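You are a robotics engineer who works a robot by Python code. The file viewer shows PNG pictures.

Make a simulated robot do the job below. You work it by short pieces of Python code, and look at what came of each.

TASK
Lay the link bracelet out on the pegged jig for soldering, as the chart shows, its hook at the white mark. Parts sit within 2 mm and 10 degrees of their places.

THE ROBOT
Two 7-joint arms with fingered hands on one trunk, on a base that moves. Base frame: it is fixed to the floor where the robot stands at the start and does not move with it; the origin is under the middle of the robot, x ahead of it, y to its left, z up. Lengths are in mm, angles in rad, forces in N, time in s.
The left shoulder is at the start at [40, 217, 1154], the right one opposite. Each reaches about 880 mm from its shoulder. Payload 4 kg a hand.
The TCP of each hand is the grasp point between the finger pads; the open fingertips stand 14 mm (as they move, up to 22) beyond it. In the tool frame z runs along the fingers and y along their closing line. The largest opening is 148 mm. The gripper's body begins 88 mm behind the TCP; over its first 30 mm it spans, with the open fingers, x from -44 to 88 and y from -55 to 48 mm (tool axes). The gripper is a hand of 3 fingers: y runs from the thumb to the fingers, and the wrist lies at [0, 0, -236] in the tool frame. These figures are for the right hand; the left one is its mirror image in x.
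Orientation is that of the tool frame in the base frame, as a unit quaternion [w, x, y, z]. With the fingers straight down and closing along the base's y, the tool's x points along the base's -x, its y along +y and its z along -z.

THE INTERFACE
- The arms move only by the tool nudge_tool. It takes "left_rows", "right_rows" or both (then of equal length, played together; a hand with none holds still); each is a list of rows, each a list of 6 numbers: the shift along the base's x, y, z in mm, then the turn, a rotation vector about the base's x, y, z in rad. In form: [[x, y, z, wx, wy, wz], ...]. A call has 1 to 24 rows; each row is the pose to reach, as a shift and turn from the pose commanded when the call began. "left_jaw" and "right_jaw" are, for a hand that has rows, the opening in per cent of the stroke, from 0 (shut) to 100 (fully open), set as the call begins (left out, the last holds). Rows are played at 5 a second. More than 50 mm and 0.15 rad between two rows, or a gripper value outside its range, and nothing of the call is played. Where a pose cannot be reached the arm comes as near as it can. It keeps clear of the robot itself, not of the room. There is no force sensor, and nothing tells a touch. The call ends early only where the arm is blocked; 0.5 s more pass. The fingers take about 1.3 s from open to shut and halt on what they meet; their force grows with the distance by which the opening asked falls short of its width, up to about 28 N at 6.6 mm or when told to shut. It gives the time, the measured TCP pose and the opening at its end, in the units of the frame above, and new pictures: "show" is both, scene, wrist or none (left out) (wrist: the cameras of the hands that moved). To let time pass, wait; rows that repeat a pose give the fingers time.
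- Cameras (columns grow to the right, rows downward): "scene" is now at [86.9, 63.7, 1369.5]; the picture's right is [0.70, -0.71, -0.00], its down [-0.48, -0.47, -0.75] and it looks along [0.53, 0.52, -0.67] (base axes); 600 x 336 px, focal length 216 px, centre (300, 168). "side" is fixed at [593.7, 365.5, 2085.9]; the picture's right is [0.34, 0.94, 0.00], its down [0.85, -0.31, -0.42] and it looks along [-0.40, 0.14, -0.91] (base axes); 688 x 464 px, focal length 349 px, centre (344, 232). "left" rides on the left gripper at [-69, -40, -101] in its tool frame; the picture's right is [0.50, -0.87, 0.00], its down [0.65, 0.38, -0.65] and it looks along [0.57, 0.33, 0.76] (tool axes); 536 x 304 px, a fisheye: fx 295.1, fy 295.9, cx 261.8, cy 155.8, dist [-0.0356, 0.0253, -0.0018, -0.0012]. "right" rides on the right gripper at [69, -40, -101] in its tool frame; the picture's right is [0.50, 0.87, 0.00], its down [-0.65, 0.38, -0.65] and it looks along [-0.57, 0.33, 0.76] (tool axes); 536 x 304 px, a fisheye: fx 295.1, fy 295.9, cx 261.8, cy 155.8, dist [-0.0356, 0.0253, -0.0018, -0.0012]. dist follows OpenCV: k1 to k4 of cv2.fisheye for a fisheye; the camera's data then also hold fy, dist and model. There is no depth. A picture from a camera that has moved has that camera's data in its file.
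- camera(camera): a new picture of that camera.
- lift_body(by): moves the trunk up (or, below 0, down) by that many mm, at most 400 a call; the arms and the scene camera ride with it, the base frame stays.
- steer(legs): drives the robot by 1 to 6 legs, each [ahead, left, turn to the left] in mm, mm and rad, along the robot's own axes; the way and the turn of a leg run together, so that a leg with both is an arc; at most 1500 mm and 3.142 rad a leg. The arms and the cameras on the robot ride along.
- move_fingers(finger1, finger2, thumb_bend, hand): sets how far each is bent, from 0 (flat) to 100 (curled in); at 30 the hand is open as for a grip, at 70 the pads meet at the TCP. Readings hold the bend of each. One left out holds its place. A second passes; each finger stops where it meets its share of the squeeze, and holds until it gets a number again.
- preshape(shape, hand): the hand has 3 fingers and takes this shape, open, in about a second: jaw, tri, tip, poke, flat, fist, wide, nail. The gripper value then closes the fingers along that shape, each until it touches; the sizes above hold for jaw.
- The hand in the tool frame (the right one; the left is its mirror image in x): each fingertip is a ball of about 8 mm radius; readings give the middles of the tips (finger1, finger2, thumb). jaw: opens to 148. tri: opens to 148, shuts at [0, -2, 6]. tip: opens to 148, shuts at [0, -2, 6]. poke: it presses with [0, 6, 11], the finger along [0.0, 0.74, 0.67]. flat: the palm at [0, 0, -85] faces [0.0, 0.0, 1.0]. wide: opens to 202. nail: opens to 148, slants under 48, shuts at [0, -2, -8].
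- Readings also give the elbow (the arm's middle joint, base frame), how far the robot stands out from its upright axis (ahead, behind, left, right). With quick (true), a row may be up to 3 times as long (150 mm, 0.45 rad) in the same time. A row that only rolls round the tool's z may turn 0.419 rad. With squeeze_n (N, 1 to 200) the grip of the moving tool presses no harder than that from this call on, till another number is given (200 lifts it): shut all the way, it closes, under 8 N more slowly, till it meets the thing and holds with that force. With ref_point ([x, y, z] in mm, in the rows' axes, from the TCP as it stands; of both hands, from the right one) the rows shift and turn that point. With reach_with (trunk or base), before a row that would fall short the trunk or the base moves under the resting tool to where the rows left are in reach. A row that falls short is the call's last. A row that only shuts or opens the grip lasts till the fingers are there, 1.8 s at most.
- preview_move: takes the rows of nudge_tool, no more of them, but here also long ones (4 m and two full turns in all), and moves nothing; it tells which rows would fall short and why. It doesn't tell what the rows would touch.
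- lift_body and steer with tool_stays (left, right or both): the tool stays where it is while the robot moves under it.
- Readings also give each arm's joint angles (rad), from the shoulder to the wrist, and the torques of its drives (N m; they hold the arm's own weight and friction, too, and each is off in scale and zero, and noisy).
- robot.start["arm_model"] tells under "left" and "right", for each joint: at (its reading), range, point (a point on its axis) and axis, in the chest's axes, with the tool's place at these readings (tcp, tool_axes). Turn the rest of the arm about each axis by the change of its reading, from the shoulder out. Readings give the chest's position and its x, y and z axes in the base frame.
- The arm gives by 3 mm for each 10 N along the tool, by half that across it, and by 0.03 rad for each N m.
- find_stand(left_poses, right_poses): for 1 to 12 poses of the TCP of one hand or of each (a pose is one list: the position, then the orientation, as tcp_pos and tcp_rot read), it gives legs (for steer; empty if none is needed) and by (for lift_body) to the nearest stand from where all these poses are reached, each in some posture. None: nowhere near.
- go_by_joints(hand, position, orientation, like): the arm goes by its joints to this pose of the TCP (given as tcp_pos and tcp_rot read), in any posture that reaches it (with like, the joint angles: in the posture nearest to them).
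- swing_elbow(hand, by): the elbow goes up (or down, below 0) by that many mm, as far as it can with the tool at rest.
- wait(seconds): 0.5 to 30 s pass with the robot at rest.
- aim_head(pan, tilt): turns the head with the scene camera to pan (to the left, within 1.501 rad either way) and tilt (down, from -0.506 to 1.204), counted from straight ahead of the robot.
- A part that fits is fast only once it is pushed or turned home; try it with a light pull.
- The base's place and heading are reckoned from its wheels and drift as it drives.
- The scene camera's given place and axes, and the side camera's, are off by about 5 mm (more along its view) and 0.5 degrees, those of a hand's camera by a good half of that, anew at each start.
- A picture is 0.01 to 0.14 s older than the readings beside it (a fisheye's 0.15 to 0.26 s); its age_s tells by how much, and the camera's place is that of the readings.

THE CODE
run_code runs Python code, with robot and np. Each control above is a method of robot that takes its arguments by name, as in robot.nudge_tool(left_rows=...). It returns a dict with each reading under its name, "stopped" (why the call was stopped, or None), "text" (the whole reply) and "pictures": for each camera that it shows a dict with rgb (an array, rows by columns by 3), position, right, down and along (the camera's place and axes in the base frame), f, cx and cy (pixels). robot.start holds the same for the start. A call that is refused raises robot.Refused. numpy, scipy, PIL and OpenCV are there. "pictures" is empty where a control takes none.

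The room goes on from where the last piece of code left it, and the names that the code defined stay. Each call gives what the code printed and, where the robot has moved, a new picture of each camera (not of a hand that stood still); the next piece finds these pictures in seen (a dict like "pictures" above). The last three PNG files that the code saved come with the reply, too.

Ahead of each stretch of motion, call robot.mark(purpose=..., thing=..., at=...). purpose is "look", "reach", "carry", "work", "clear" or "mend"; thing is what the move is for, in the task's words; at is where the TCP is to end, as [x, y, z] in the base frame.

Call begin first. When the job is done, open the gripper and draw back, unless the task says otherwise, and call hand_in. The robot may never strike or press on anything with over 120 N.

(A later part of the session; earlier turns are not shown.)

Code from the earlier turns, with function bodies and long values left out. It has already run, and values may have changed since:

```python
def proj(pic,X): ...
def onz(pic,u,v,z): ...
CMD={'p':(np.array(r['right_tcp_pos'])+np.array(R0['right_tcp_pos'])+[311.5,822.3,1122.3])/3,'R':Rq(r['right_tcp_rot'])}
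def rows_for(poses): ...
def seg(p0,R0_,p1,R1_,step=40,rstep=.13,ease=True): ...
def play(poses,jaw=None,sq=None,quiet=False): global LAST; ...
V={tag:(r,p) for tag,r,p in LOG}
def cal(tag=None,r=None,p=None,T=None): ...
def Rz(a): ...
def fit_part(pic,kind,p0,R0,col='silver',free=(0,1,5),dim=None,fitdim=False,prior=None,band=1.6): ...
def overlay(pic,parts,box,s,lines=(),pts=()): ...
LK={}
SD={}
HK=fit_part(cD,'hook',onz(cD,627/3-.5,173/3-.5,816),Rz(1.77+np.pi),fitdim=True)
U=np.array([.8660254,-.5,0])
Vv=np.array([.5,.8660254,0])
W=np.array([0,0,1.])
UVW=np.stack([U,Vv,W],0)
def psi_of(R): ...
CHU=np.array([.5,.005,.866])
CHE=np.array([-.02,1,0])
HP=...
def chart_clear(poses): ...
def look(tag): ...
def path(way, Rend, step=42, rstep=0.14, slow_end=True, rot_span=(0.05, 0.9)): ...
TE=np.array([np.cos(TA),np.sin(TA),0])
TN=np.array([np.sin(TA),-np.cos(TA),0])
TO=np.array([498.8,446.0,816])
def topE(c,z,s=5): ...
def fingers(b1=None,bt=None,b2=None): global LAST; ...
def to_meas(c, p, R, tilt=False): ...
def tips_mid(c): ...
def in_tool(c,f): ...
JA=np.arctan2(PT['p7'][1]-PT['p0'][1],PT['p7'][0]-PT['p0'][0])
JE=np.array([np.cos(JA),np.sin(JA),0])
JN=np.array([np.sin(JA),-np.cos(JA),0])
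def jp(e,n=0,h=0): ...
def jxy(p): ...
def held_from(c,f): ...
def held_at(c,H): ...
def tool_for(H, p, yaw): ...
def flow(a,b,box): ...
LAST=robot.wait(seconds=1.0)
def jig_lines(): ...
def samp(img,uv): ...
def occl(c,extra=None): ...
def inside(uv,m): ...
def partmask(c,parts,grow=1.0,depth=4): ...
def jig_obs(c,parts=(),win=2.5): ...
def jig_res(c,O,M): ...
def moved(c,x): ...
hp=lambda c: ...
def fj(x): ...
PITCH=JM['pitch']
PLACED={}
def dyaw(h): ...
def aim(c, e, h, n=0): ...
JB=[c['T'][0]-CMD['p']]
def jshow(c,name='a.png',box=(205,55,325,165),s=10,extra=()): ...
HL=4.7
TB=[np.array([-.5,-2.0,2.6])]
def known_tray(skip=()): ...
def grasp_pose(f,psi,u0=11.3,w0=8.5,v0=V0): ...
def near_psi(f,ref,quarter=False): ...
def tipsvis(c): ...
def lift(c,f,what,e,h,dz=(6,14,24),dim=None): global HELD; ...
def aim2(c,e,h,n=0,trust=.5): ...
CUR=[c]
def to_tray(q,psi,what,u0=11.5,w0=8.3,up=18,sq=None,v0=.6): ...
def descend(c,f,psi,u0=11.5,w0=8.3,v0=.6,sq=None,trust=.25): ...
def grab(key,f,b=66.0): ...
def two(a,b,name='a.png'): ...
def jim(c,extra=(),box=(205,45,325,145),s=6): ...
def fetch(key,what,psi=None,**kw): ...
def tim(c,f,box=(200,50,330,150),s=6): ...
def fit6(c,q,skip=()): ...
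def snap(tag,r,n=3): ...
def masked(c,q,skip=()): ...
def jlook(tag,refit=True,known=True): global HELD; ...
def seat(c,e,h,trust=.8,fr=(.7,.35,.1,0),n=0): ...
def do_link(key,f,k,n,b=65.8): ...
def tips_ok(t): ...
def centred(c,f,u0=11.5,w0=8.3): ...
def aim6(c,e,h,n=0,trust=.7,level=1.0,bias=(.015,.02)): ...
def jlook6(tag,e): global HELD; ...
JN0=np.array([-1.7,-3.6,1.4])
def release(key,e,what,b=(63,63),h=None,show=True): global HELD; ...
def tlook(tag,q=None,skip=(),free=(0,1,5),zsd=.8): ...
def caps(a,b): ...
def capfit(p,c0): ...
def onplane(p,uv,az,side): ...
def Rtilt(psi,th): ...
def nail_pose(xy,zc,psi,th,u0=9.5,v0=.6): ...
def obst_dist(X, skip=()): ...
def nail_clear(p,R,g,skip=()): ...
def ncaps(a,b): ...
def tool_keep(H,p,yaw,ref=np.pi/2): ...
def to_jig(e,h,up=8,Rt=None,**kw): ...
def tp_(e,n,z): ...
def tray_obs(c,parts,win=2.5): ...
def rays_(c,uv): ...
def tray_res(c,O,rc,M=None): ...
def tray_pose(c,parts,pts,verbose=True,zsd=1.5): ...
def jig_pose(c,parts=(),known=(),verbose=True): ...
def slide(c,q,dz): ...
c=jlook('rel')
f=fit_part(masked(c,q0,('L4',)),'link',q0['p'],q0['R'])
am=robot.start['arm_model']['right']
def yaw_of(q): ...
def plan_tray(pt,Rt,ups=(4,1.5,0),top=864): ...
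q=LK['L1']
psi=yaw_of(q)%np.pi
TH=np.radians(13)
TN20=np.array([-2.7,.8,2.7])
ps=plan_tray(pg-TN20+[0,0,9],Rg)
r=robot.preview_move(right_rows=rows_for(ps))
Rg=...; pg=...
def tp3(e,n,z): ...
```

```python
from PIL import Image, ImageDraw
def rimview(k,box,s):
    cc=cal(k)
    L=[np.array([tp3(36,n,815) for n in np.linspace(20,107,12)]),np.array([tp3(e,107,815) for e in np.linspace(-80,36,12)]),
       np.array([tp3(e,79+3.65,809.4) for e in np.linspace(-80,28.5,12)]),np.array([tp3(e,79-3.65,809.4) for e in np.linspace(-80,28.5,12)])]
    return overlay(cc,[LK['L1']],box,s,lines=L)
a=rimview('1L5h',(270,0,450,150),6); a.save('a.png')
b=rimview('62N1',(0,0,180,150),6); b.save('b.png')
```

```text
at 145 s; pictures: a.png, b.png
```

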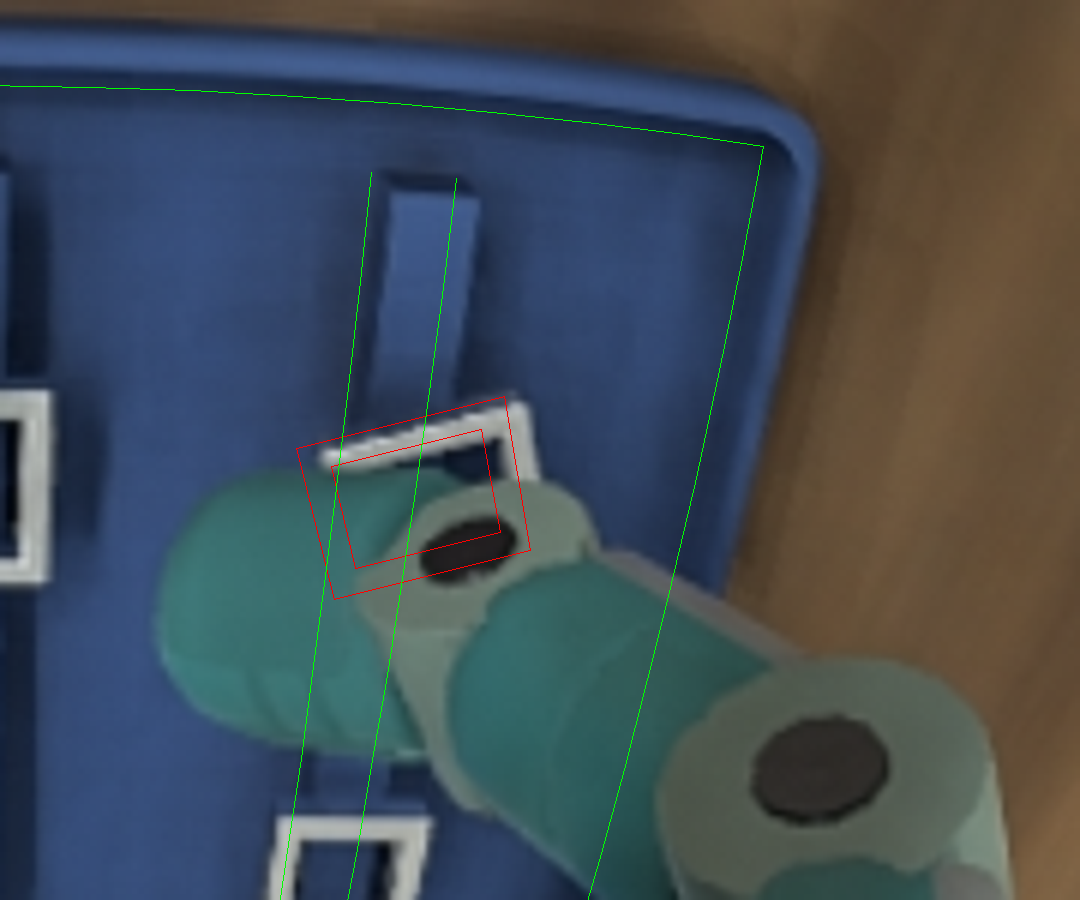

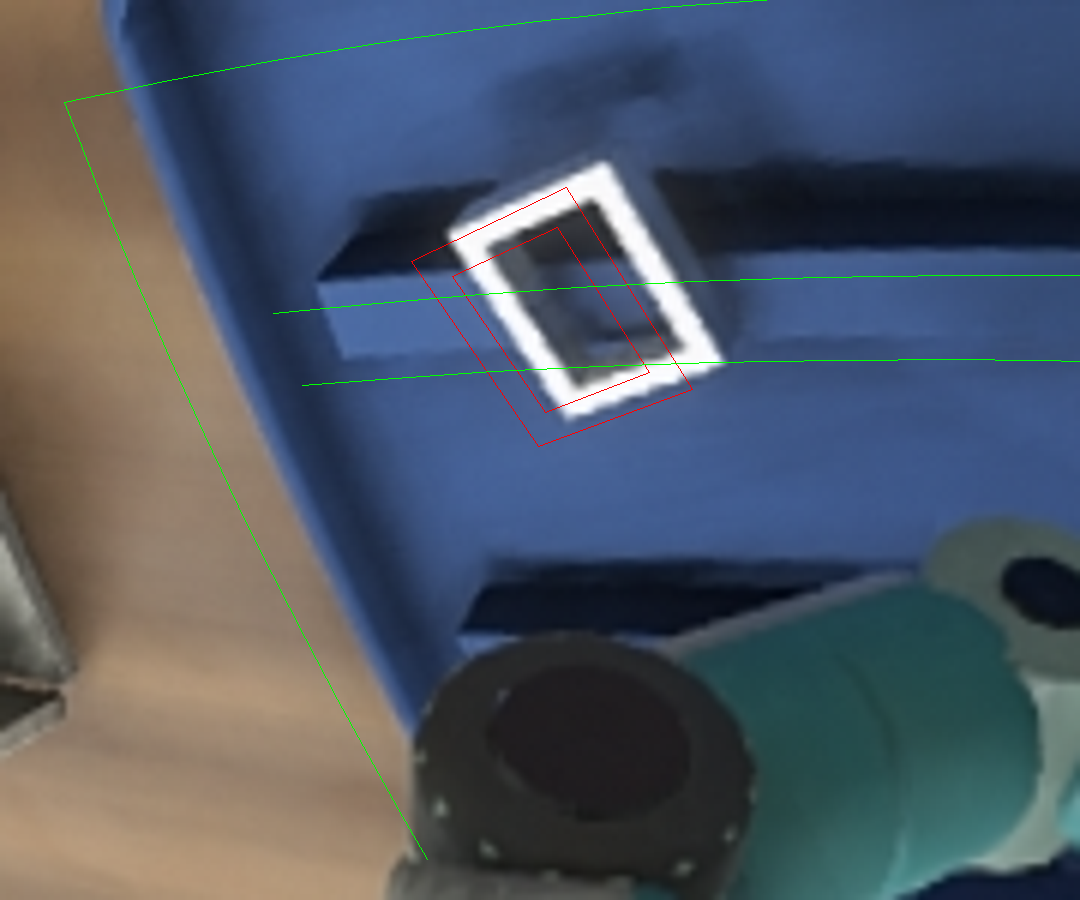

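```python
ca=tray_pose(cal('1L5h'),[LK['L1']],[],verbose=True)
cb=tray_pose(cal('62N1'),[LK['L1']],[LK['L1']],verbose=True)
def hit(cc,uv,z): 
    X=onz(cc,uv,z); X=np.array(X).reshape(-1); return np.round([(X-TO)@TE,(X-TO)@TN],1)
for z in (806,808,810,812,815):
    print(z,'end rim',hit(ca,(270+430/6,55/6),z),hit(cb,(197/6,300/6),z),'| side rim',hit(ca,(270+765/6,400/6),z),'| rail end',hit(ca,(270+433/6,193/6),809.4),hit(cb,(330/6,320/6),809.4))
```

```text
tray fix [-2.19 -0.3   1.4  -0.18  0.99  3.18] sd [0.45 2.02 0.27] edges 25 pts 0 rms 0.59
tray fix [-1.08  1.94  1.89  1.17  1.88  4.44] sd [0.42 0.45 0.51] edges 30 pts 1 rms 0.45
Traceback (most recent call last):
  File "code92", line 6, in <module>
    print(z,'end rim',hit(ca,(270+430/6,55/6),z),hit(cb,(197/6,300/6),z),'| side rim',hit(ca,(270+765/6,400/6),z),'| rail end',hit(ca,(270+433/6,193/6),809.4),hit(cb,(330/6,320/6),809.4))
                      ~~~^^^^^^^^^^^^^^^^^^^^^^^
  File "code92", line 4, in hit
    X=onz(cc,uv,z); X=np.array(X).reshape(-1); return np.round([(X-TO)@TE,(X-TO)@TN],1)
TypeError: onz() missing 1 required positional argument: 'z'
at 145 s; pictures: none, as the robot has not moved
```

```python
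def hit(cc,uv,z): 
    X=np.array(onz(cc,uv[0],uv[1],z)).reshape(-1); return np.round([(X-TO)@TE,(X-TO)@TN],1)
for z in (806,808,810,812,815):
    print(z,'end rim',hit(ca,(270+430/6,55/6),z),hit(cb,(197/6,300/6),z),'| side rim',hit(ca,(270+765/6,400/6),z),'| rail end',hit(ca,(270+433/6,193/6),809.4),hit(cb,(330/6,320/6),809.4))
```

```text
806 end rim [38.1 78.4] [43.7 79.8] | side rim [  8.8 115.6] | rail end [26.7 79.1] [26.8 78.7]
808 end rim [38.5 77.9] [41.7 81.1] | side rim [  9.7 114.5] | rail end [26.7 79.1] [26.8 78.7]
810 end rim [38.9 77.3] [39.6 82.4] | side rim [ 10.5 113.5] | rail end [26.7 79.1] [26.8 78.7]
812 end rim [39.3 76.8] [37.6 83.6] | side rim [ 11.3 112.4] | rail end [26.7 79.1] [26.8 78.7]
815 end rim [40. 76.] [34.6 85.6] | side rim [ 12.6 110.8] | rail end [26.7 79.1] [26.8 78.7]
at 145 s; pictures: none, as the robot has not moved
```

```python
def obst_dist(X,skip=()):
    e=(X-TO)@TE; n=(X-TO)@TN; z=X[:,2]; out={}
    def bd(de,dn,dz): return np.sqrt(np.clip(de,0,None)**2+np.clip(dn,0,None)**2+np.clip(dz,0,None)**2)
    for k,n0 in enumerate((-39.5,0,39.5,79)): out['rail%d'%k]=bd(np.abs(e+86)-113,np.abs(n-n0)-3.65,z-809.4)
    out['rim']=np.minimum.reduce([bd(0*e,n+70,z-811.5),bd(0*e,110-n,z-811.5),bd(37-e,0*n,z-811.5),bd(e+208,0*n,z-811.5)])
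    for k,q in list(LK.items())+list(SD.items())+([('H',HK)] if HK is not None else []):
        if k in skip: continue
        d=(X-q['p'])@q['R']; out[k]=bd(np.abs(d[:,0])-q['dim'][0]/2,np.abs(d[:,1])-q['dim'][1]/2,d[:,2])
    return out
def dense(ps):
    out=[]; a=(CMD['p'],CMD['R'])
    for b in ps: out+=seg(a[0],a[1],b[0],b[1],step=16,rstep=.1); a=b
    return out
def plen(ps): return np.linalg.norm(np.diff([CMD['p']]+[p for p,R in ps],axis=0),axis=1).sum()
def plan_tray(pt,Rt,ups=(4,1.5,0),top=862,need=18):
    P0=CMD['p']; cand=[]
    for wx,wy in ((470,520),(455,505),(445,490),(445,470),(455,445),(440,445),(460,420),(440,420)):
      for span in ((.1,.9),(.3,.92),(.45,.92),(.05,.7)):
        way=[P0+[0,0,14],[P0[0],P0[1]-25,top],[wx,wy,top+2]]
        d=np.array([wx,wy])-pt[:2]; d/=np.linalg.norm(d)
        way+=[pt+[*(d*12),30],pt+[0,0,16],pt+[0,0,8]]
        ps=path(way,Rt,step=48,rot_span=span)+[(pt+[0,0,a],Rt) for a in ups]
        if len(ps)>24: continue
        cl=chart_clear(ps[::1]); cand.append((min(cl,need+2)*-50+plen(ps)+15*len(ps),cl,ps,(wx,wy,span)))
    cand.sort(key=lambda x:x[0]); _,cl,ps,w=cand[0]
    print(len(ps),'rows, chart clear',round(cl),round(chart_clear(dense(ps))),w); return ps
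TH=np.radians(12)
pg,Rg=nail_pose(q['p'][:2],809.4+9.7,psi,TH); print(nail_clear(pg,Rg,26,('L1',)))
ps=plan_tray(pg-TN20+[0,0,9],Rg)
print(np.round([np.r_[p,np.degrees(psi_of(R))] for p,R in ps]))
```

```text
{'f1': ('rail3', 2.1), 'f2': ('rail2', 8.8), 'th': ('rail3', -0.4)}
15 rows, chart clear 16 16 (460, 420, (0.1, 0.9))
[[433. 780. 845.  92.]
 [435. 749. 859.  91.]
 [438. 701. 862.  83.]
 [442. 654. 863.  76.]
 [445. 607. 863.  68.]
 [449. 559. 863.  61.]
 [453. 512. 863.  53.]
 [457. 464. 864.  46.]
 [489. 434. 861.  38.]
 [534. 444. 855.  30.]
 [567. 455. 845.  30.]
 [573. 457. 830.  30.]
 [573. 457. 826.  30.]
 [573. 457. 824.  30.]
 [573. 457. 822.  30.]]
at 145 s; pictures: none, as the robot has not moved
```

```python
robot.mark(purpose="reach", thing="link", at=[float(v) for v in pg])
play(ps)
def nlook(tag,key,store=None,free=(0,1,5),pts=True):
    store=LK if store is None else store
    c=look(tag); t,R=c['T']; c.update(cal(p=c,T=((t+2*(CMD['p']+TB[0]))/3,R)))
    parts=list(LK.values())+list(SD.values())+([HK] if HK is not None else [])
    c=tray_pose(c,parts,known_tray((key,)) if pts else []); TB[0]=c['T'][0]-CMD['p']
    q=store[key]; f=fit_part(c,q['kind'],q['p'],q['R'],col=q.get('col','silver'),free=free); f['col']=q.get('col','silver')
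    a,b=in_tool(c,f); print('part moved',(f['p']-q['p']),'yaw',round(np.degrees(yaw_of(f)),1),'in tool',a,round(b,1),'rms',round(f['rms'],1),'true-cmd',TB[0],'read-cmd',np.array(LAST['right_tcp_pos'])-CMD['p'])
    CUR[0]=c; return c,f
TB[0]=TN20.copy()
c,f=nlook('L1h','L1')
overlay(c,[f],(185,40,345,170),6,lines=[np.array([tp3(e,79+s*3.65,809.4) for e in np.linspace(-80,26.7,12)]) for s in (-1,1)]).save('a.png')
```

```text
t 148.2 tcp [572.4, 453.6, 822.4] err [-0.13 -3.1   0.21] rot err(mrad) [-4.  1. -6.] gap 25.4 stopped None
(pictures until still: 6 )
tray fix [-0.13 -0.55  0.06  1.06  0.09  0.98] sd [1.26 0.89 1.02] edges 5 pts 1 rms 0.22
part moved [-0.11 -0.48  0.  ] yaw 29.4 in tool [12.3  -0.93  8.9 ] -0.3 rms 24.2 true-cmd [-1.87 -0.82  2.01] read-cmd [-0.13 -3.1   0.21]
at 148 s; pictures: scene, right, side, a.png
```

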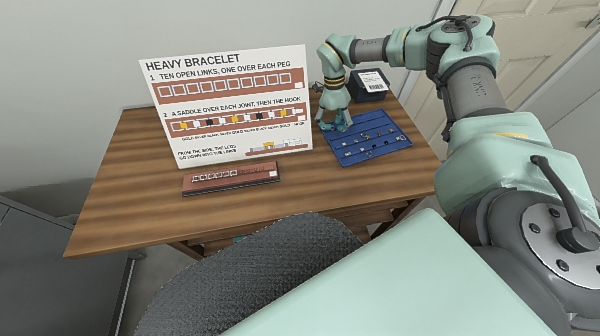

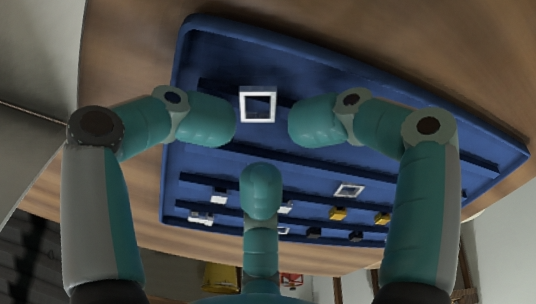

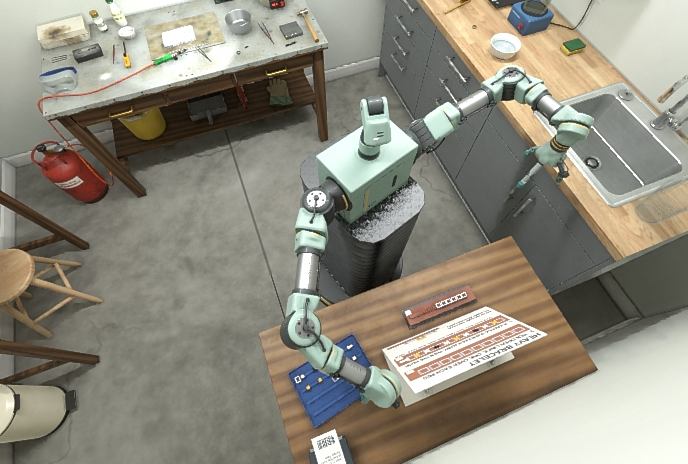

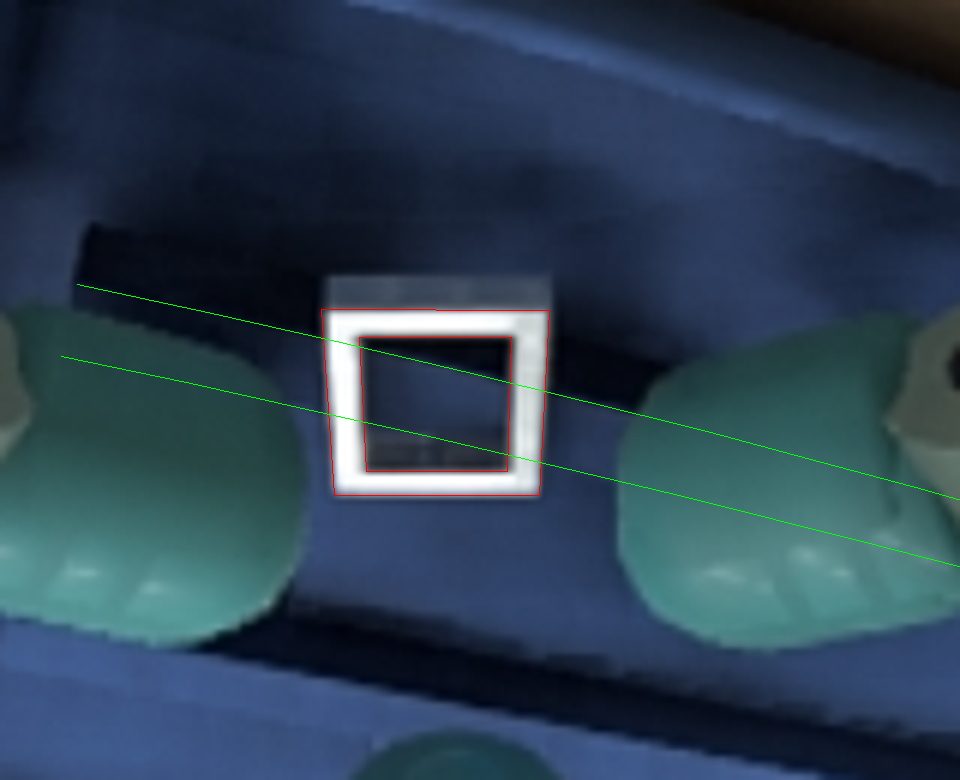

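```python
f4=fit_part(c,'link',f['p'],f['R'],free=(0,1,2,5)); print('free z',f4['p'],f4['rms'])
LK['L1']=f
pg,Rg=nail_pose(f['p'][:2],809.4+8.6,yaw_of(f)%np.pi,TH,v0=.9)
p,R=to_meas(c,pg,Rg); d=p-CMD['p']; print('step',d)
play([(p+[0,0,-d[2]*a],R) for a in (.7,.35,.1,0)])
c,f=nlook('L1g','L1')
f4=fit_part(c,'link',f['p'],f['R'],free=(0,1,2,5)); print('free z',f4['p'],f4['rms'],in_tool(c,f4))
overlay(c,[f],(185,40,345,170),6,lines=[np.array([tp3(e,79+s*3.65,809.4) for e in np.linspace(-80,26.7,12)]) for s in (-1,1)]).save('a.png')
```

```text
free z [579.02 461.68 812.9 ] 24.207203315207927
step [-1.13  1.49 -9.41]
t 149.5 tcp [571.7, 456.6, 814.5] err [ 0.3  -1.59  1.71] rot err(mrad) [-4.  1. -1.] gap 25.4 stopped None
(pictures until still: 4 )
tray fix [-0.25  0.41  1.98  1.91  1.29  2.88] sd [1.01 0.79 0.8 ] edges 8 pts 1 rms 0.22
part moved [ 0.03 -0.02  0.  ] yaw 29.5 in tool [10.84  1.12  1.61] -0.3 rms 24.0 true-cmd [-1.8  -0.64  3.97] read-cmd [ 0.3  -1.59  1.71]
free z [578.92 461.6  812.75] 24.052870917292086 (array([10.72,  1.12,  1.79]), np.float64(-0.28851320889604953))
at 149 s; pictures: scene, right, side, a.png
```

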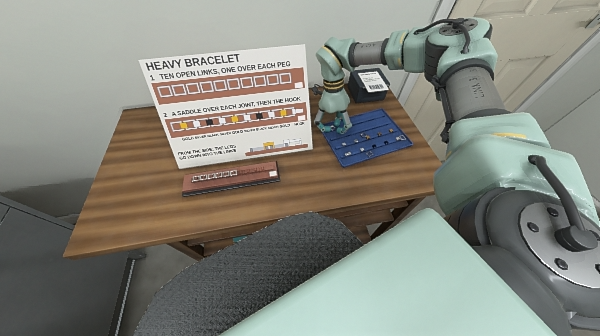

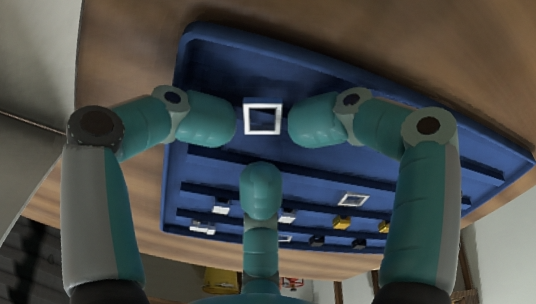

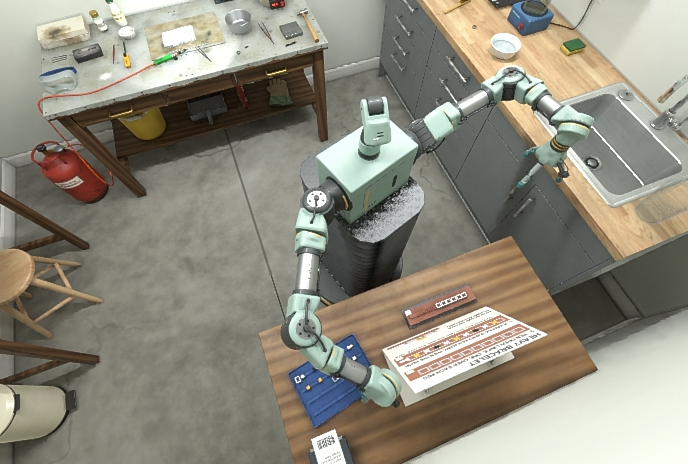

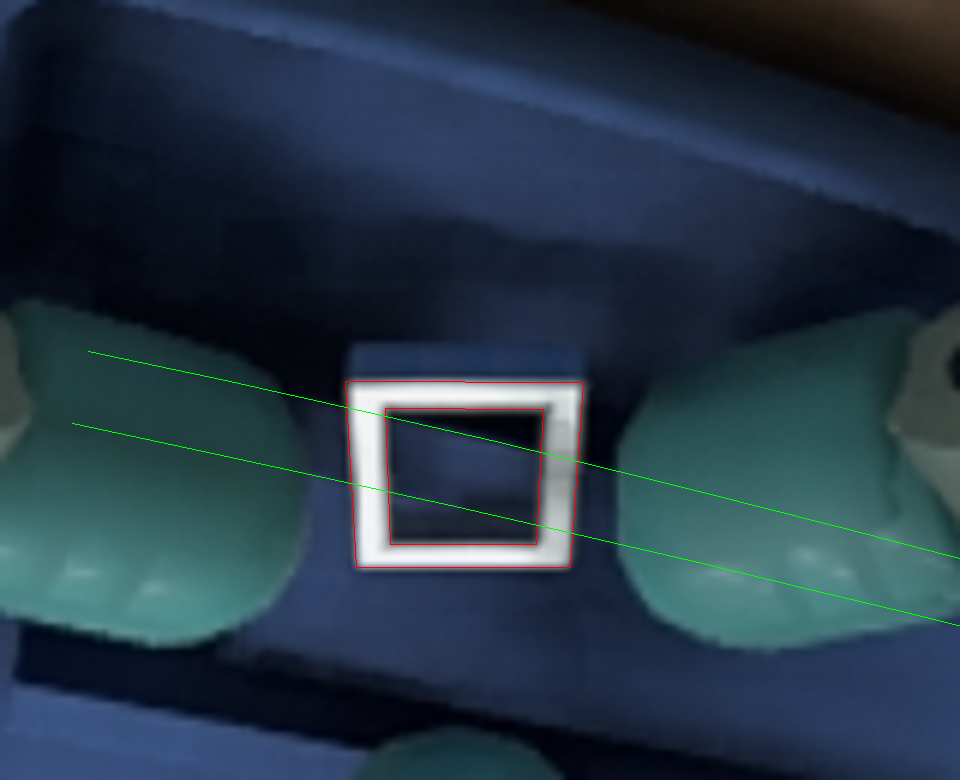

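```python
for k in ('62N1','63N2','64N3','65N4','66N5','73L1h','74L1g'):
    r,p_=V[k]; cc=cal(k)
    try: nc=ncaps(cc)
    except Exception as ex: nc=ex
    print(k,r['right_tcp_pos'],r['right_finger_gap'],r['right_bend'],nc, np.round(r['right_joint torques'],1))
for k in ('63N2','64N3'):
    cc=cal(k); f0=dict(f,p=cc['T'][0]+cc['T'][1]@(10.8*U+1*Vv+.5*W),R=Rz(psi_of(cc['T'][1])))
    f1=fit_part(cc,'link',f0['p'],f0['R'],free=(0,1,5)); f1=fit_part(cc,'link',f1['p'],f1['R'],free=(0,1,2,5)); print(k,in_tool(cc,f1),f1['rms'])
two(overlay(cal('64N3'),[],(205,80,325,160),7),overlay(c,[],(205,80,325,160),7))
```

```text
62N1 [561.3, 380.6, 830.0] 23.9 [71.0, 70.0, 57.0] ncaps() missing 1 required positional argument: 'b' [15.  -0.6  5.3 -1.  -0.1  0.1  0. ]
63N2 [561.1, 378.6, 810.6] 25.7 [68.0, 68.0, 56.0] ncaps() missing 1 required positional argument: 'b' [14.7 -0.3  5.4 -1.3 -0.  -0.  -0. ]
64N3 [560.6, 378.8, 809.4] 26.0 [68.0, 68.0, 56.0] ncaps() missing 1 required positional argument: 'b' [13.   0.6  4.5 -0.4  0.1  0.1  0. ]
65N4 [559.8, 378.9, 808.6] 17.4 [71.0, 72.0, 59.0] ncaps() missing 1 required positional argument: 'b' [15.   0.5  4.8 -0.7 -0.1 -0.1 -0. ]
66N5 [560.1, 377.1, 824.0] 17.5 [71.0, 72.0, 59.0] ncaps() missing 1 required positional argument: 'b' [15.5 -0.9  5.4 -0.8 -0.1  0.2  0. ]
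73L1h [572.4, 453.6, 822.4] 25.4 [68.0, 68.0, 56.0] ncaps() missing 1 required positional argument: 'b' [16.4 -0.9  5.2 -1.3 -0.   0.  -0. ]
74L1g [571.7, 456.6, 814.5] 25.4 [68.0, 68.0, 56.0] ncaps() missing 1 required positional argument: 'b' [16.3  0.2  5.4 -1.  -0.2  0.   0. ]
63N2 (array([11.13, -0.31,  5.05]), np.float64(2.8598106494814624)) 22.995677700275028
64N3 (array([10.84,  0.05,  3.41]), np.float64(2.8255640145545566)) 21.69240885616544
at 149 s; pictures: a.png
```

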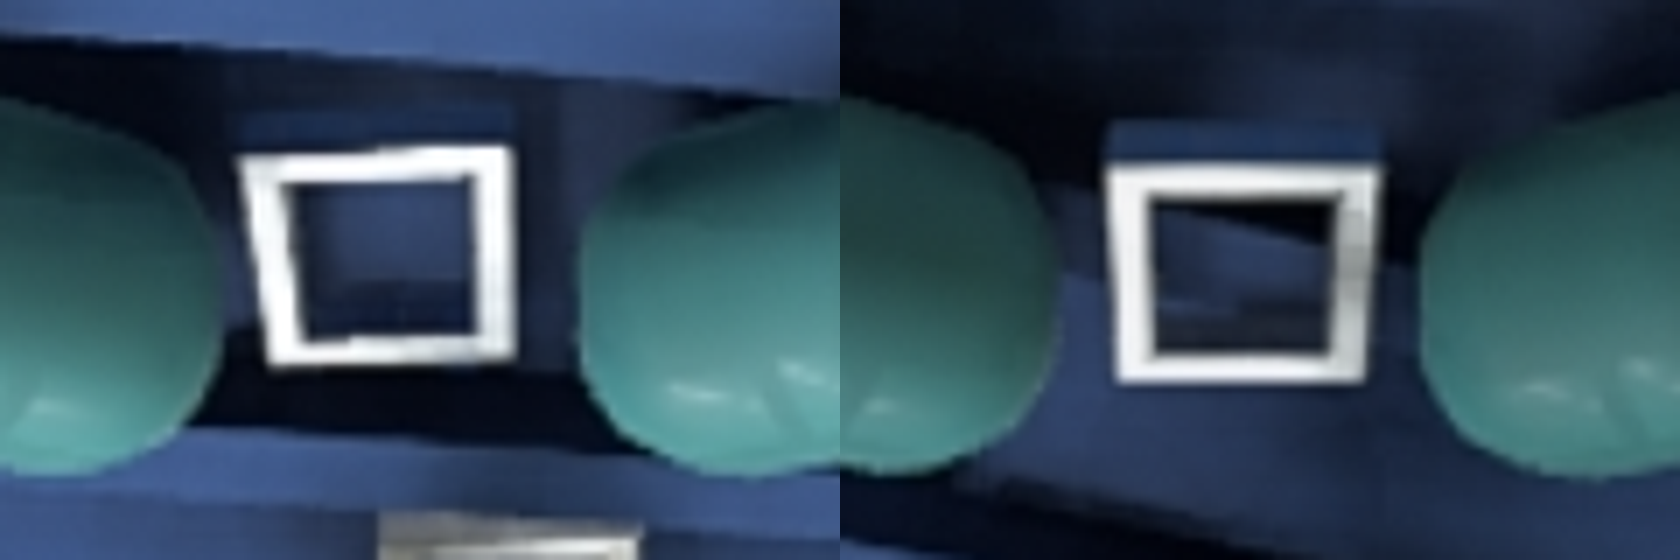

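```python
print(ncaps(cal('73L1h'),c), ncaps(cal('63N2'),cal('64N3')))
p=CMD['p']+[0,0,-.4]; R=CMD['R']
play([(p,R)],jaw=10.8,sq=5)
c1=look('L1c'); print(LAST['right_finger_gap'])
robot.mark(purpose="carry", thing="link", at=[float(v) for v in jp(3*PITCH,0,6)])
play([(p+[0,0,a],R) for a in (2,7,14)])
c2=look('L1l')
two(overlay(c1,[],(205,80,325,160),7),overlay(c2,[],(205,80,325,160),7))
```

```text
{'th': array([0.04, 0.18], dtype=float32), 'f1': array([0.06, 0.24], dtype=float32), 'f2': array([-2.64,  1.04], dtype=float32)} {'th': array([-0.02,  0.05], dtype=float32), 'f1': array([0.51, 0.35], dtype=float32), 'f2': array([0.18, 1.31], dtype=float32)}
t 150.8 tcp [572.0, 455.6, 814.2] err [ 0.6  -2.59  1.81] rot err(mrad) [-4.  1. -1.] gap 16.9 stopped None
16.9
t 152.1 tcp [570.6, 455.4, 827.3] err [-0.8  -2.79  0.91] rot err(mrad) [-6.  1.  1.] gap 17.3 stopped None
(pictures until still: 4 )
at 152 s; pictures: scene, right, side, a.png
```

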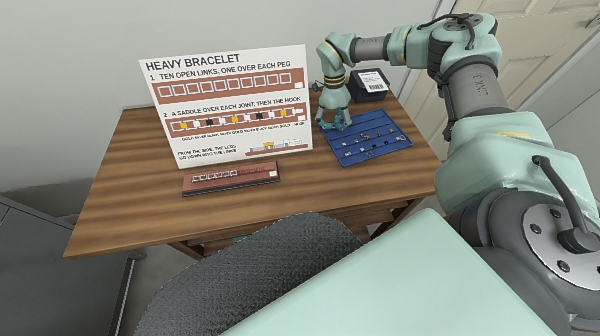

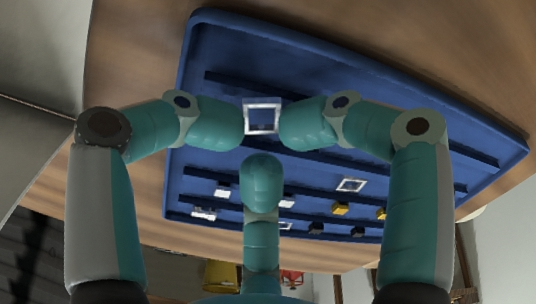

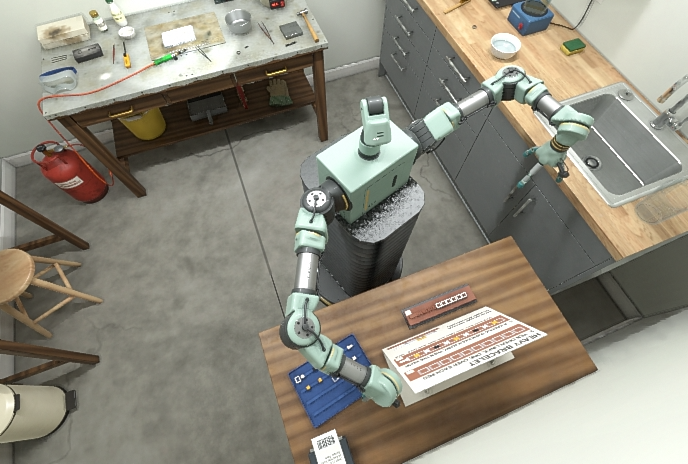

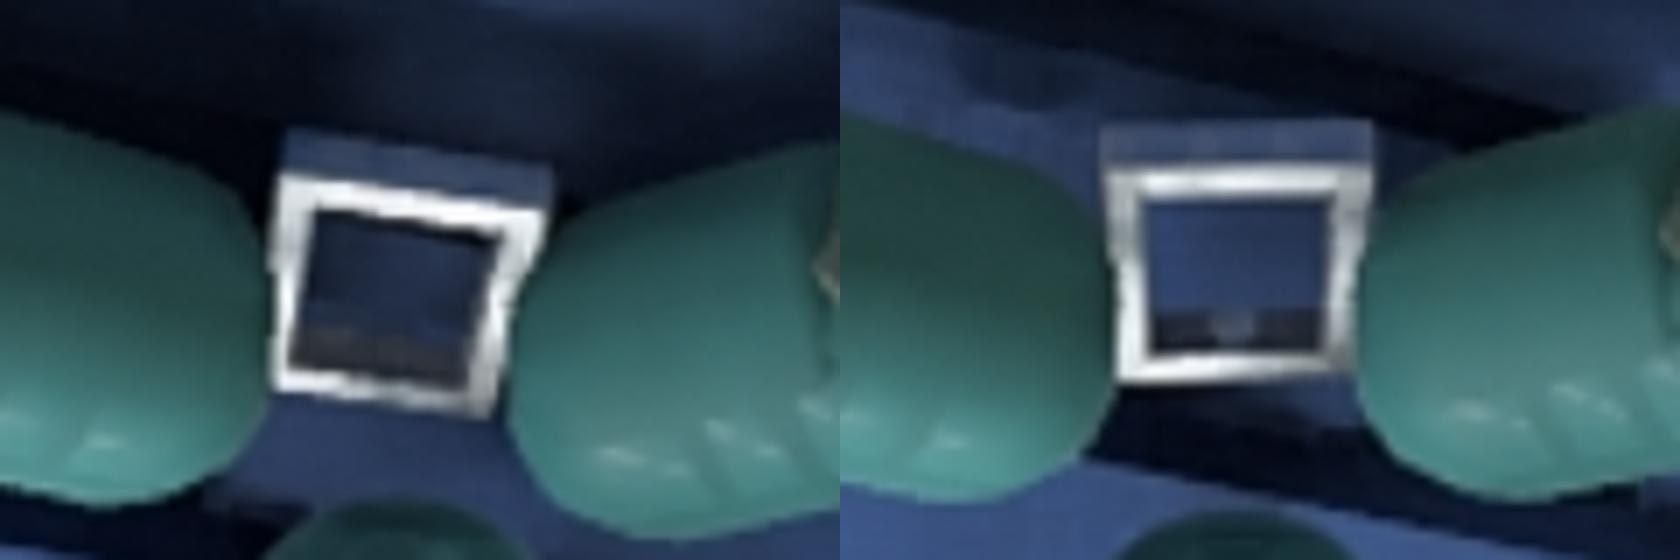

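```python
del LK['L1']
t,Rt=c2['T']
f0=dict(f,p=t+Rt@(10.8*U+.9*Vv+1.8*W),R=Rz(psi_of(Rt)))
f1=fit_part(c2,'link',f0['p'],f0['R']); g=fit_part(c2,'link',f1['p'],f1['R'],free=(0,1,2,3,4,5)); g['col']='silver'
print(in_tool(c2,f1),f1['rms'],in_tool(c2,g),g['rms'],'normal',g['R'][:,2])
overlay(c2,[g],(225,85,305,150),12).save('a.png')
def plan_jig(pt,Rt,ups=(4,1.5,0),top=862,need=18):
    P0=CMD['p']; cand=[]
    for wx,wy in ((470,520),(455,505),(445,490),(445,470),(455,445),(440,445),(460,420),(440,420),(420,480),(420,440),(405,500)):
      for span in ((.05,.9),(.05,.7),(.03,.55),(.3,.9)):
        d=np.array([wx,wy])-P0[:2]
        way=[[*(P0[:2]+d/np.linalg.norm(d)*min(20,np.linalg.norm(d)/3)),top],[wx,wy,top+3],pt+[0,-12,24],pt+[0,0,15],pt+[0,0,8]]
        ps=path(way,Rt,step=48,rot_span=span)+[(pt+[0,0,a],Rt) for a in ups]
        if len(ps)>24: continue
        cl=chart_clear(ps); cand.append((min(cl,need+2)*-50+plen(ps)+15*len(ps),cl,ps,(wx,wy,span)))
    cand.sort(key=lambda x:x[0]); _,cl,ps,w=cand[0]
    print(len(ps),'rows, chart clear',round(cl),round(chart_clear(dense(ps))),w); return ps
```

```text
(array([10.75,  0.87,  1.81]), np.float64(0.8673608251008704)) 28.283854811727565 (array([12.13,  0.88, -0.27]), np.float64(0.05967239589412744)) 27.97300037046429 normal [-0.01 -0.03  1.  ]
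at 152 s; pictures: a.png
```

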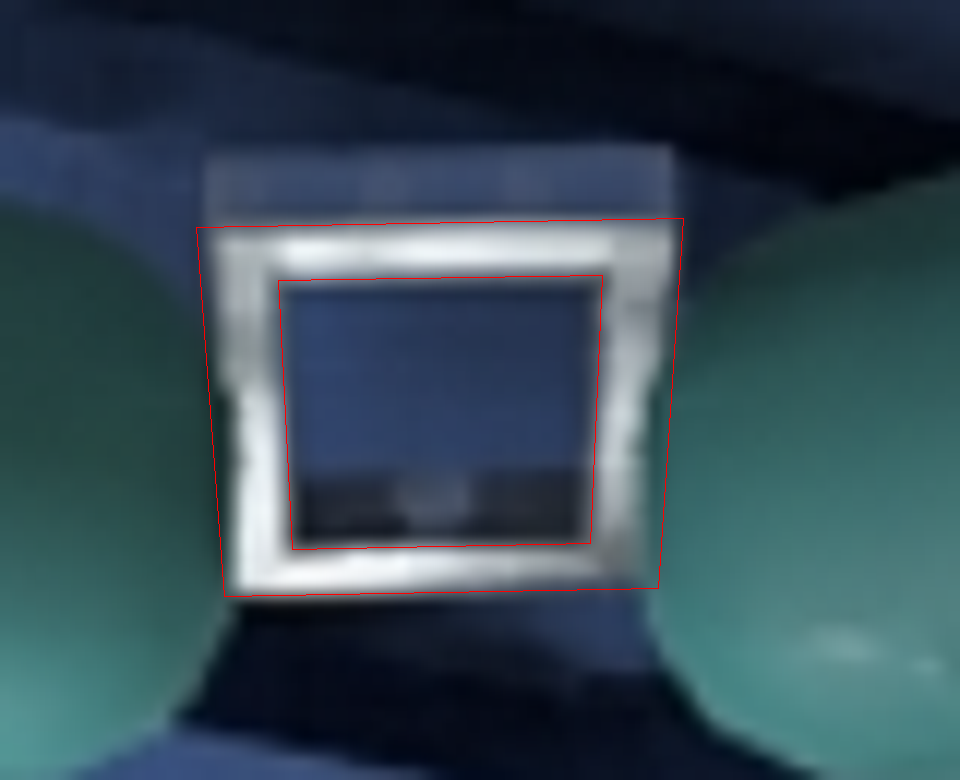

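```python
f1['col']='silver'; HELD=held_from(c2,slide(c2,f1,-.3)); print(UVW@HELD['p'])
pt,Rt=tool_keep(HELD,jp(3*PITCH+.3,0,HL+7),JA)
ps=plan_jig(pt-JN0,Rt); JB[0]=JN0.copy()
play(ps)
c=jlook('hover'); CUR[0]=c
g=fit6(c,held_at(c,HELD)); print('6dof',jxy(g['p']),UVW@held_from(c,g)['p'],g['R'][:,2]@JE,g['R'][:,2]@JN,g['rms'])
jshow(c,box=(205,35,325,150),s=8)
```

```text
[10.51  0.87  2.17]
15 rows, chart clear 20 16 (460, 420, (0.05, 0.9))
t 155.7 tcp [433.3, 763.4, 838.0] err [-0.49 -2.71  0.79] rot err(mrad) [-5. -0. -2.] gap 15.9 stopped None
hover held uvw [10.46  0.73  2.18] rms 27.7 | on jig e,n,h [62.74 -0.44  9.78] yaw -3.3 | true-cmd [-1.98 -3.78 -0.47] obs 28
6dof [64.26 -0.49 11.18] [11.65  0.66  0.49] -0.0001592190060013784 0.04824240344934836 27.363406042579037
at 156 s; pictures: scene, right, side, a.png
```

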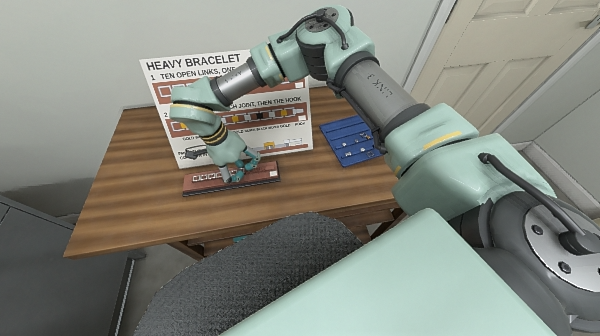

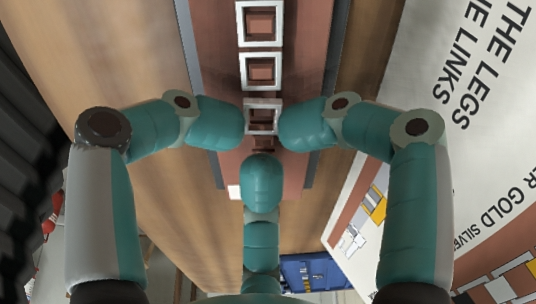

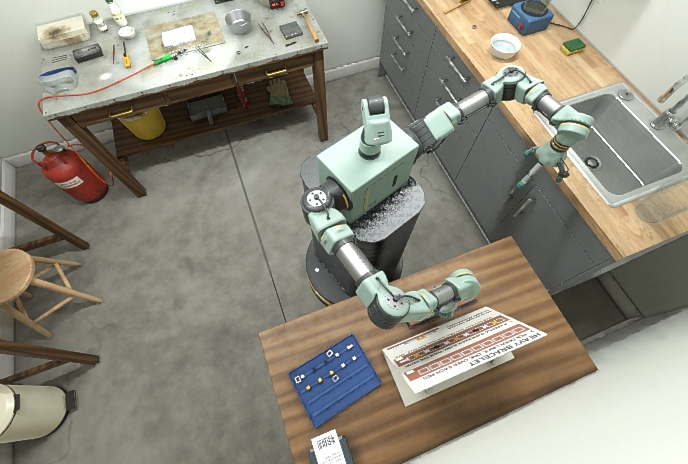

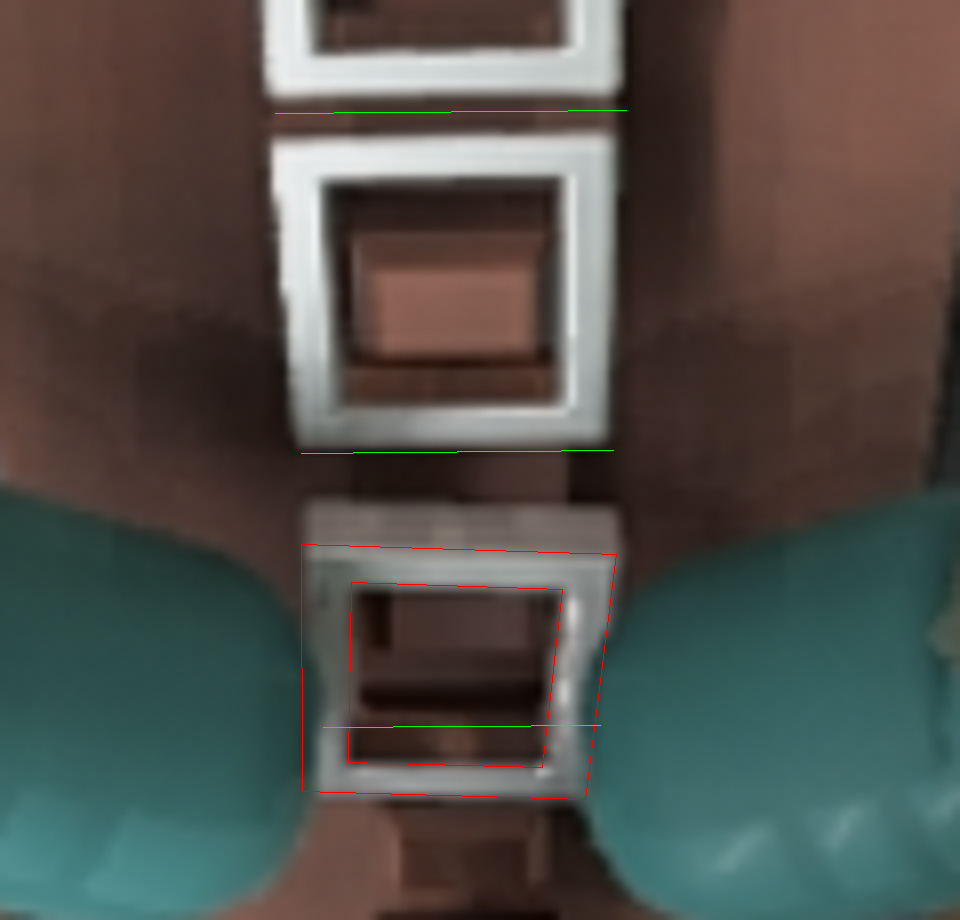

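```python
h_=held_at(c,HELD); h_['R']=Rz(np.radians(.8))@h_['R']; h_['p']=h_['p']+JN*0; HELD=held_from(c,h_)
c=seat(c,3*PITCH+.3,5.0,trust=.75)
print(LAST['right_finger_gap'],np.array(LAST['right_tcp_pos'])-CMD['p'])
q0=dict(PLACED['L4'],p=jp(3*PITCH,0,HL),R=Rz(JA))
overlay(c,[q0,PLACED['L4'],PLACED['L5']],(205,35,325,150),8).save('a.png')
```

```text
step [ 0.8   0.19 -5.25]
seat held uvw [11.08  0.86  2.04] rms 30.1 | on jig e,n,h [63.69  0.08  5.46] yaw -0.5 | true-cmd [-1.94 -3.65  0.47] obs 29
16.3 [-0.79 -1.89  2.04]
at 157 s; pictures: scene, right, side, a.png
```

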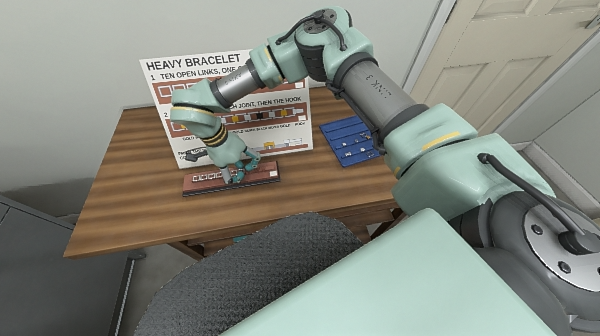

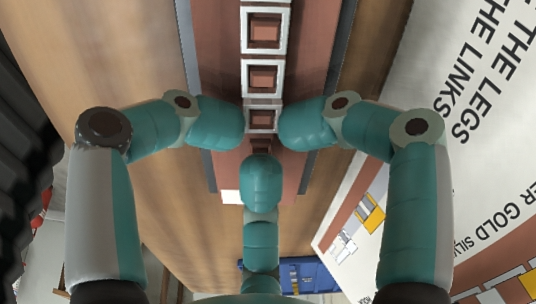

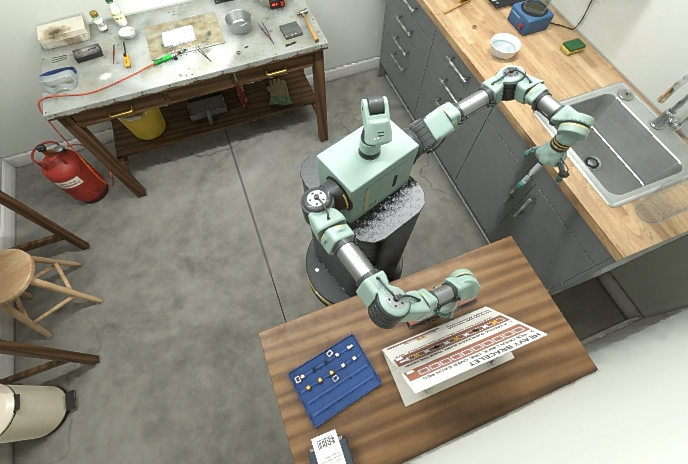

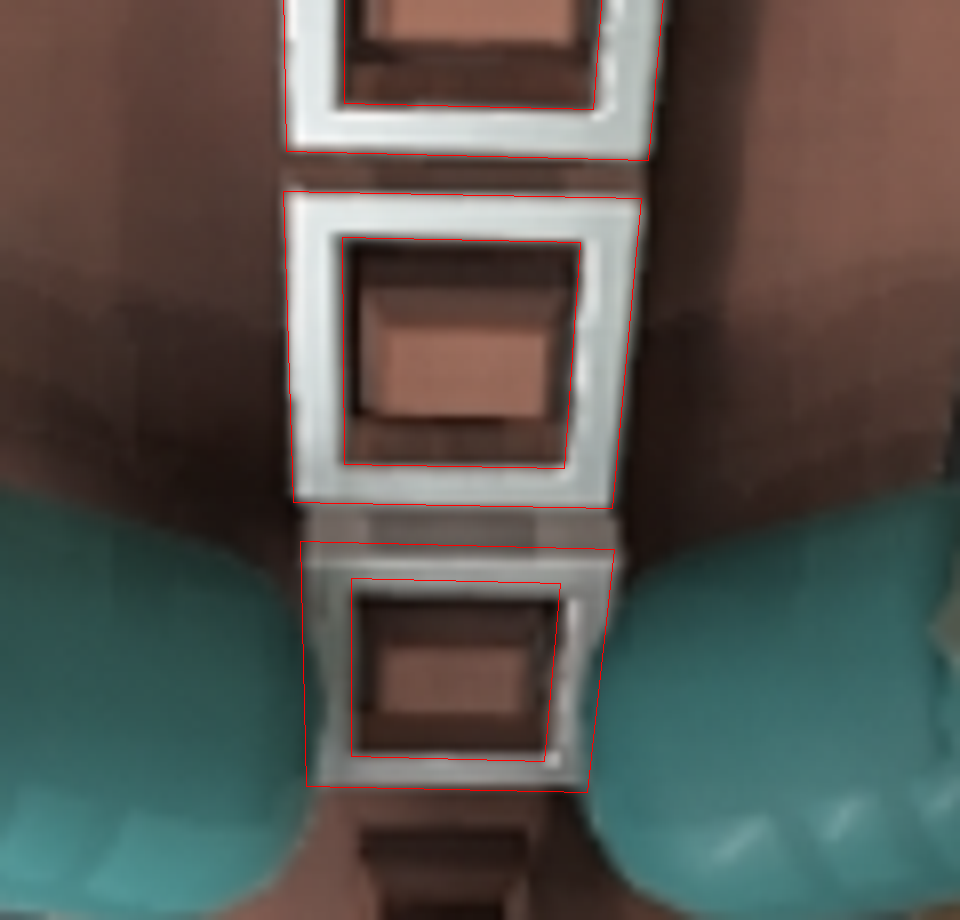

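```python
def corners_from_px(c,uvs,L=18.4,Wd=15.4):
    pass
g=fit6(c,held_at(c,HELD)); print('6dof',jxy(g['p'])-[3*PITCH,0,0],UVW@held_from(c,g)['p'],g['R'][:,2]@JE,g['R'][:,2]@JN,g['rms'],dyaw(g))
# brightness profile along the jig's middle and side, in mm on the plane of the link tops
from scipy.ndimage import map_coordinates
def prof(c,e0,e1,n=0,h=HL,w=2.5):
    es=np.arange(e0,e1,.1); gray=c['rgb'].astype(float)[...,2]; out=0
    for dn in np.linspace(-w,w,7):
        uv=proj(c,np.array([jp(e,n+dn,h) for e in es])); out=out+map_coordinates(gray,[uv[:,1],uv[:,0]],order=3)/7
    return es,out
def edges_e(c,e0,e1,n=0,h=HL,thr=4):
    es,o=prof(c,e0,e1,n,h); d=np.gradient(o); res=[]
    for i in range(1,len(d)-1):
        if abs(d[i])>thr and abs(d[i])>=abs(d[i-1]) and abs(d[i])>abs(d[i+1]): res.append((round(float(es[i]),1),int(d[i])))
    return res
print([(round(e-3*PITCH,1),d) for e,d in edges_e(c,2.2*PITCH,4.7*PITCH)])
ch=cal('77hover') if '77hover' in V else None; print(list(V)[-4:])
```

```text
6dof [ 2.5  -0.05  7.29] [12.14  0.79 -0.06] -0.07156919597310733 0.05027424858952617 25.888231538589405 -0.7668663203694166
[(np.float64(-8.9), 10), (np.float64(-6.3), -12), (np.float64(-3.0), 4), (np.float64(1.9), -4), (np.float64(5.6), 10), (np.float64(7.6), 4), (np.float64(8.4), -10), (np.float64(12.0), 12), (np.float64(14.7), -16), (np.float64(17.1), -5), (np.float64(17.8), 13), (np.float64(22.9), -4), (np.float64(25.4), -4), (np.float64(28.2), 24), (np.float64(30.8), -23), (np.float64(32.9), 19), (np.float64(35.2), -26)]
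['75L1c', '76L1l', '77hover', '78seat']
at 157 s; pictures: none, as the robot has not moved
```

```python
p=CMD['p']-JE*.7+[0,0,-.3]; R=CMD['R']
play([(p,R)])
c=jlook('seat',refit=False); CUR[0]=c
print([(round(float(e-3*PITCH),1),d) for e,d in edges_e(c,2.2*PITCH,4.7*PITCH)])
overlay(c,[q0,PLACED['L4'],PLACED['L5']],(205,35,325,150),8).save('a.png')
```

```text
t 157.4 tcp [433.3, 764.7, 833.9] err [-1.31 -0.89  2.24] rot err(mrad) [-7. -1.  1.] gap 16.4 stopped None
(pictures until still: 5 )
seat held uvw [11.08  0.86  2.04] rms 30.1 | on jig e,n,h [63.84 -0.18  5.29] yaw -0.5 | true-cmd [-2.22 -2.81  0.6 ] obs 29
[(-8.6, 8), (-6.8, -7), (5.9, 12), (8.7, -10), (12.3, 10), (14.3, -13), (17.9, 5), (23.0, -6), (28.4, 28), (29.1, -5), (30.7, -22), (33.0, 20), (34.5, 5), (35.2, -23)]
at 157 s; pictures: scene, side, a.png
```

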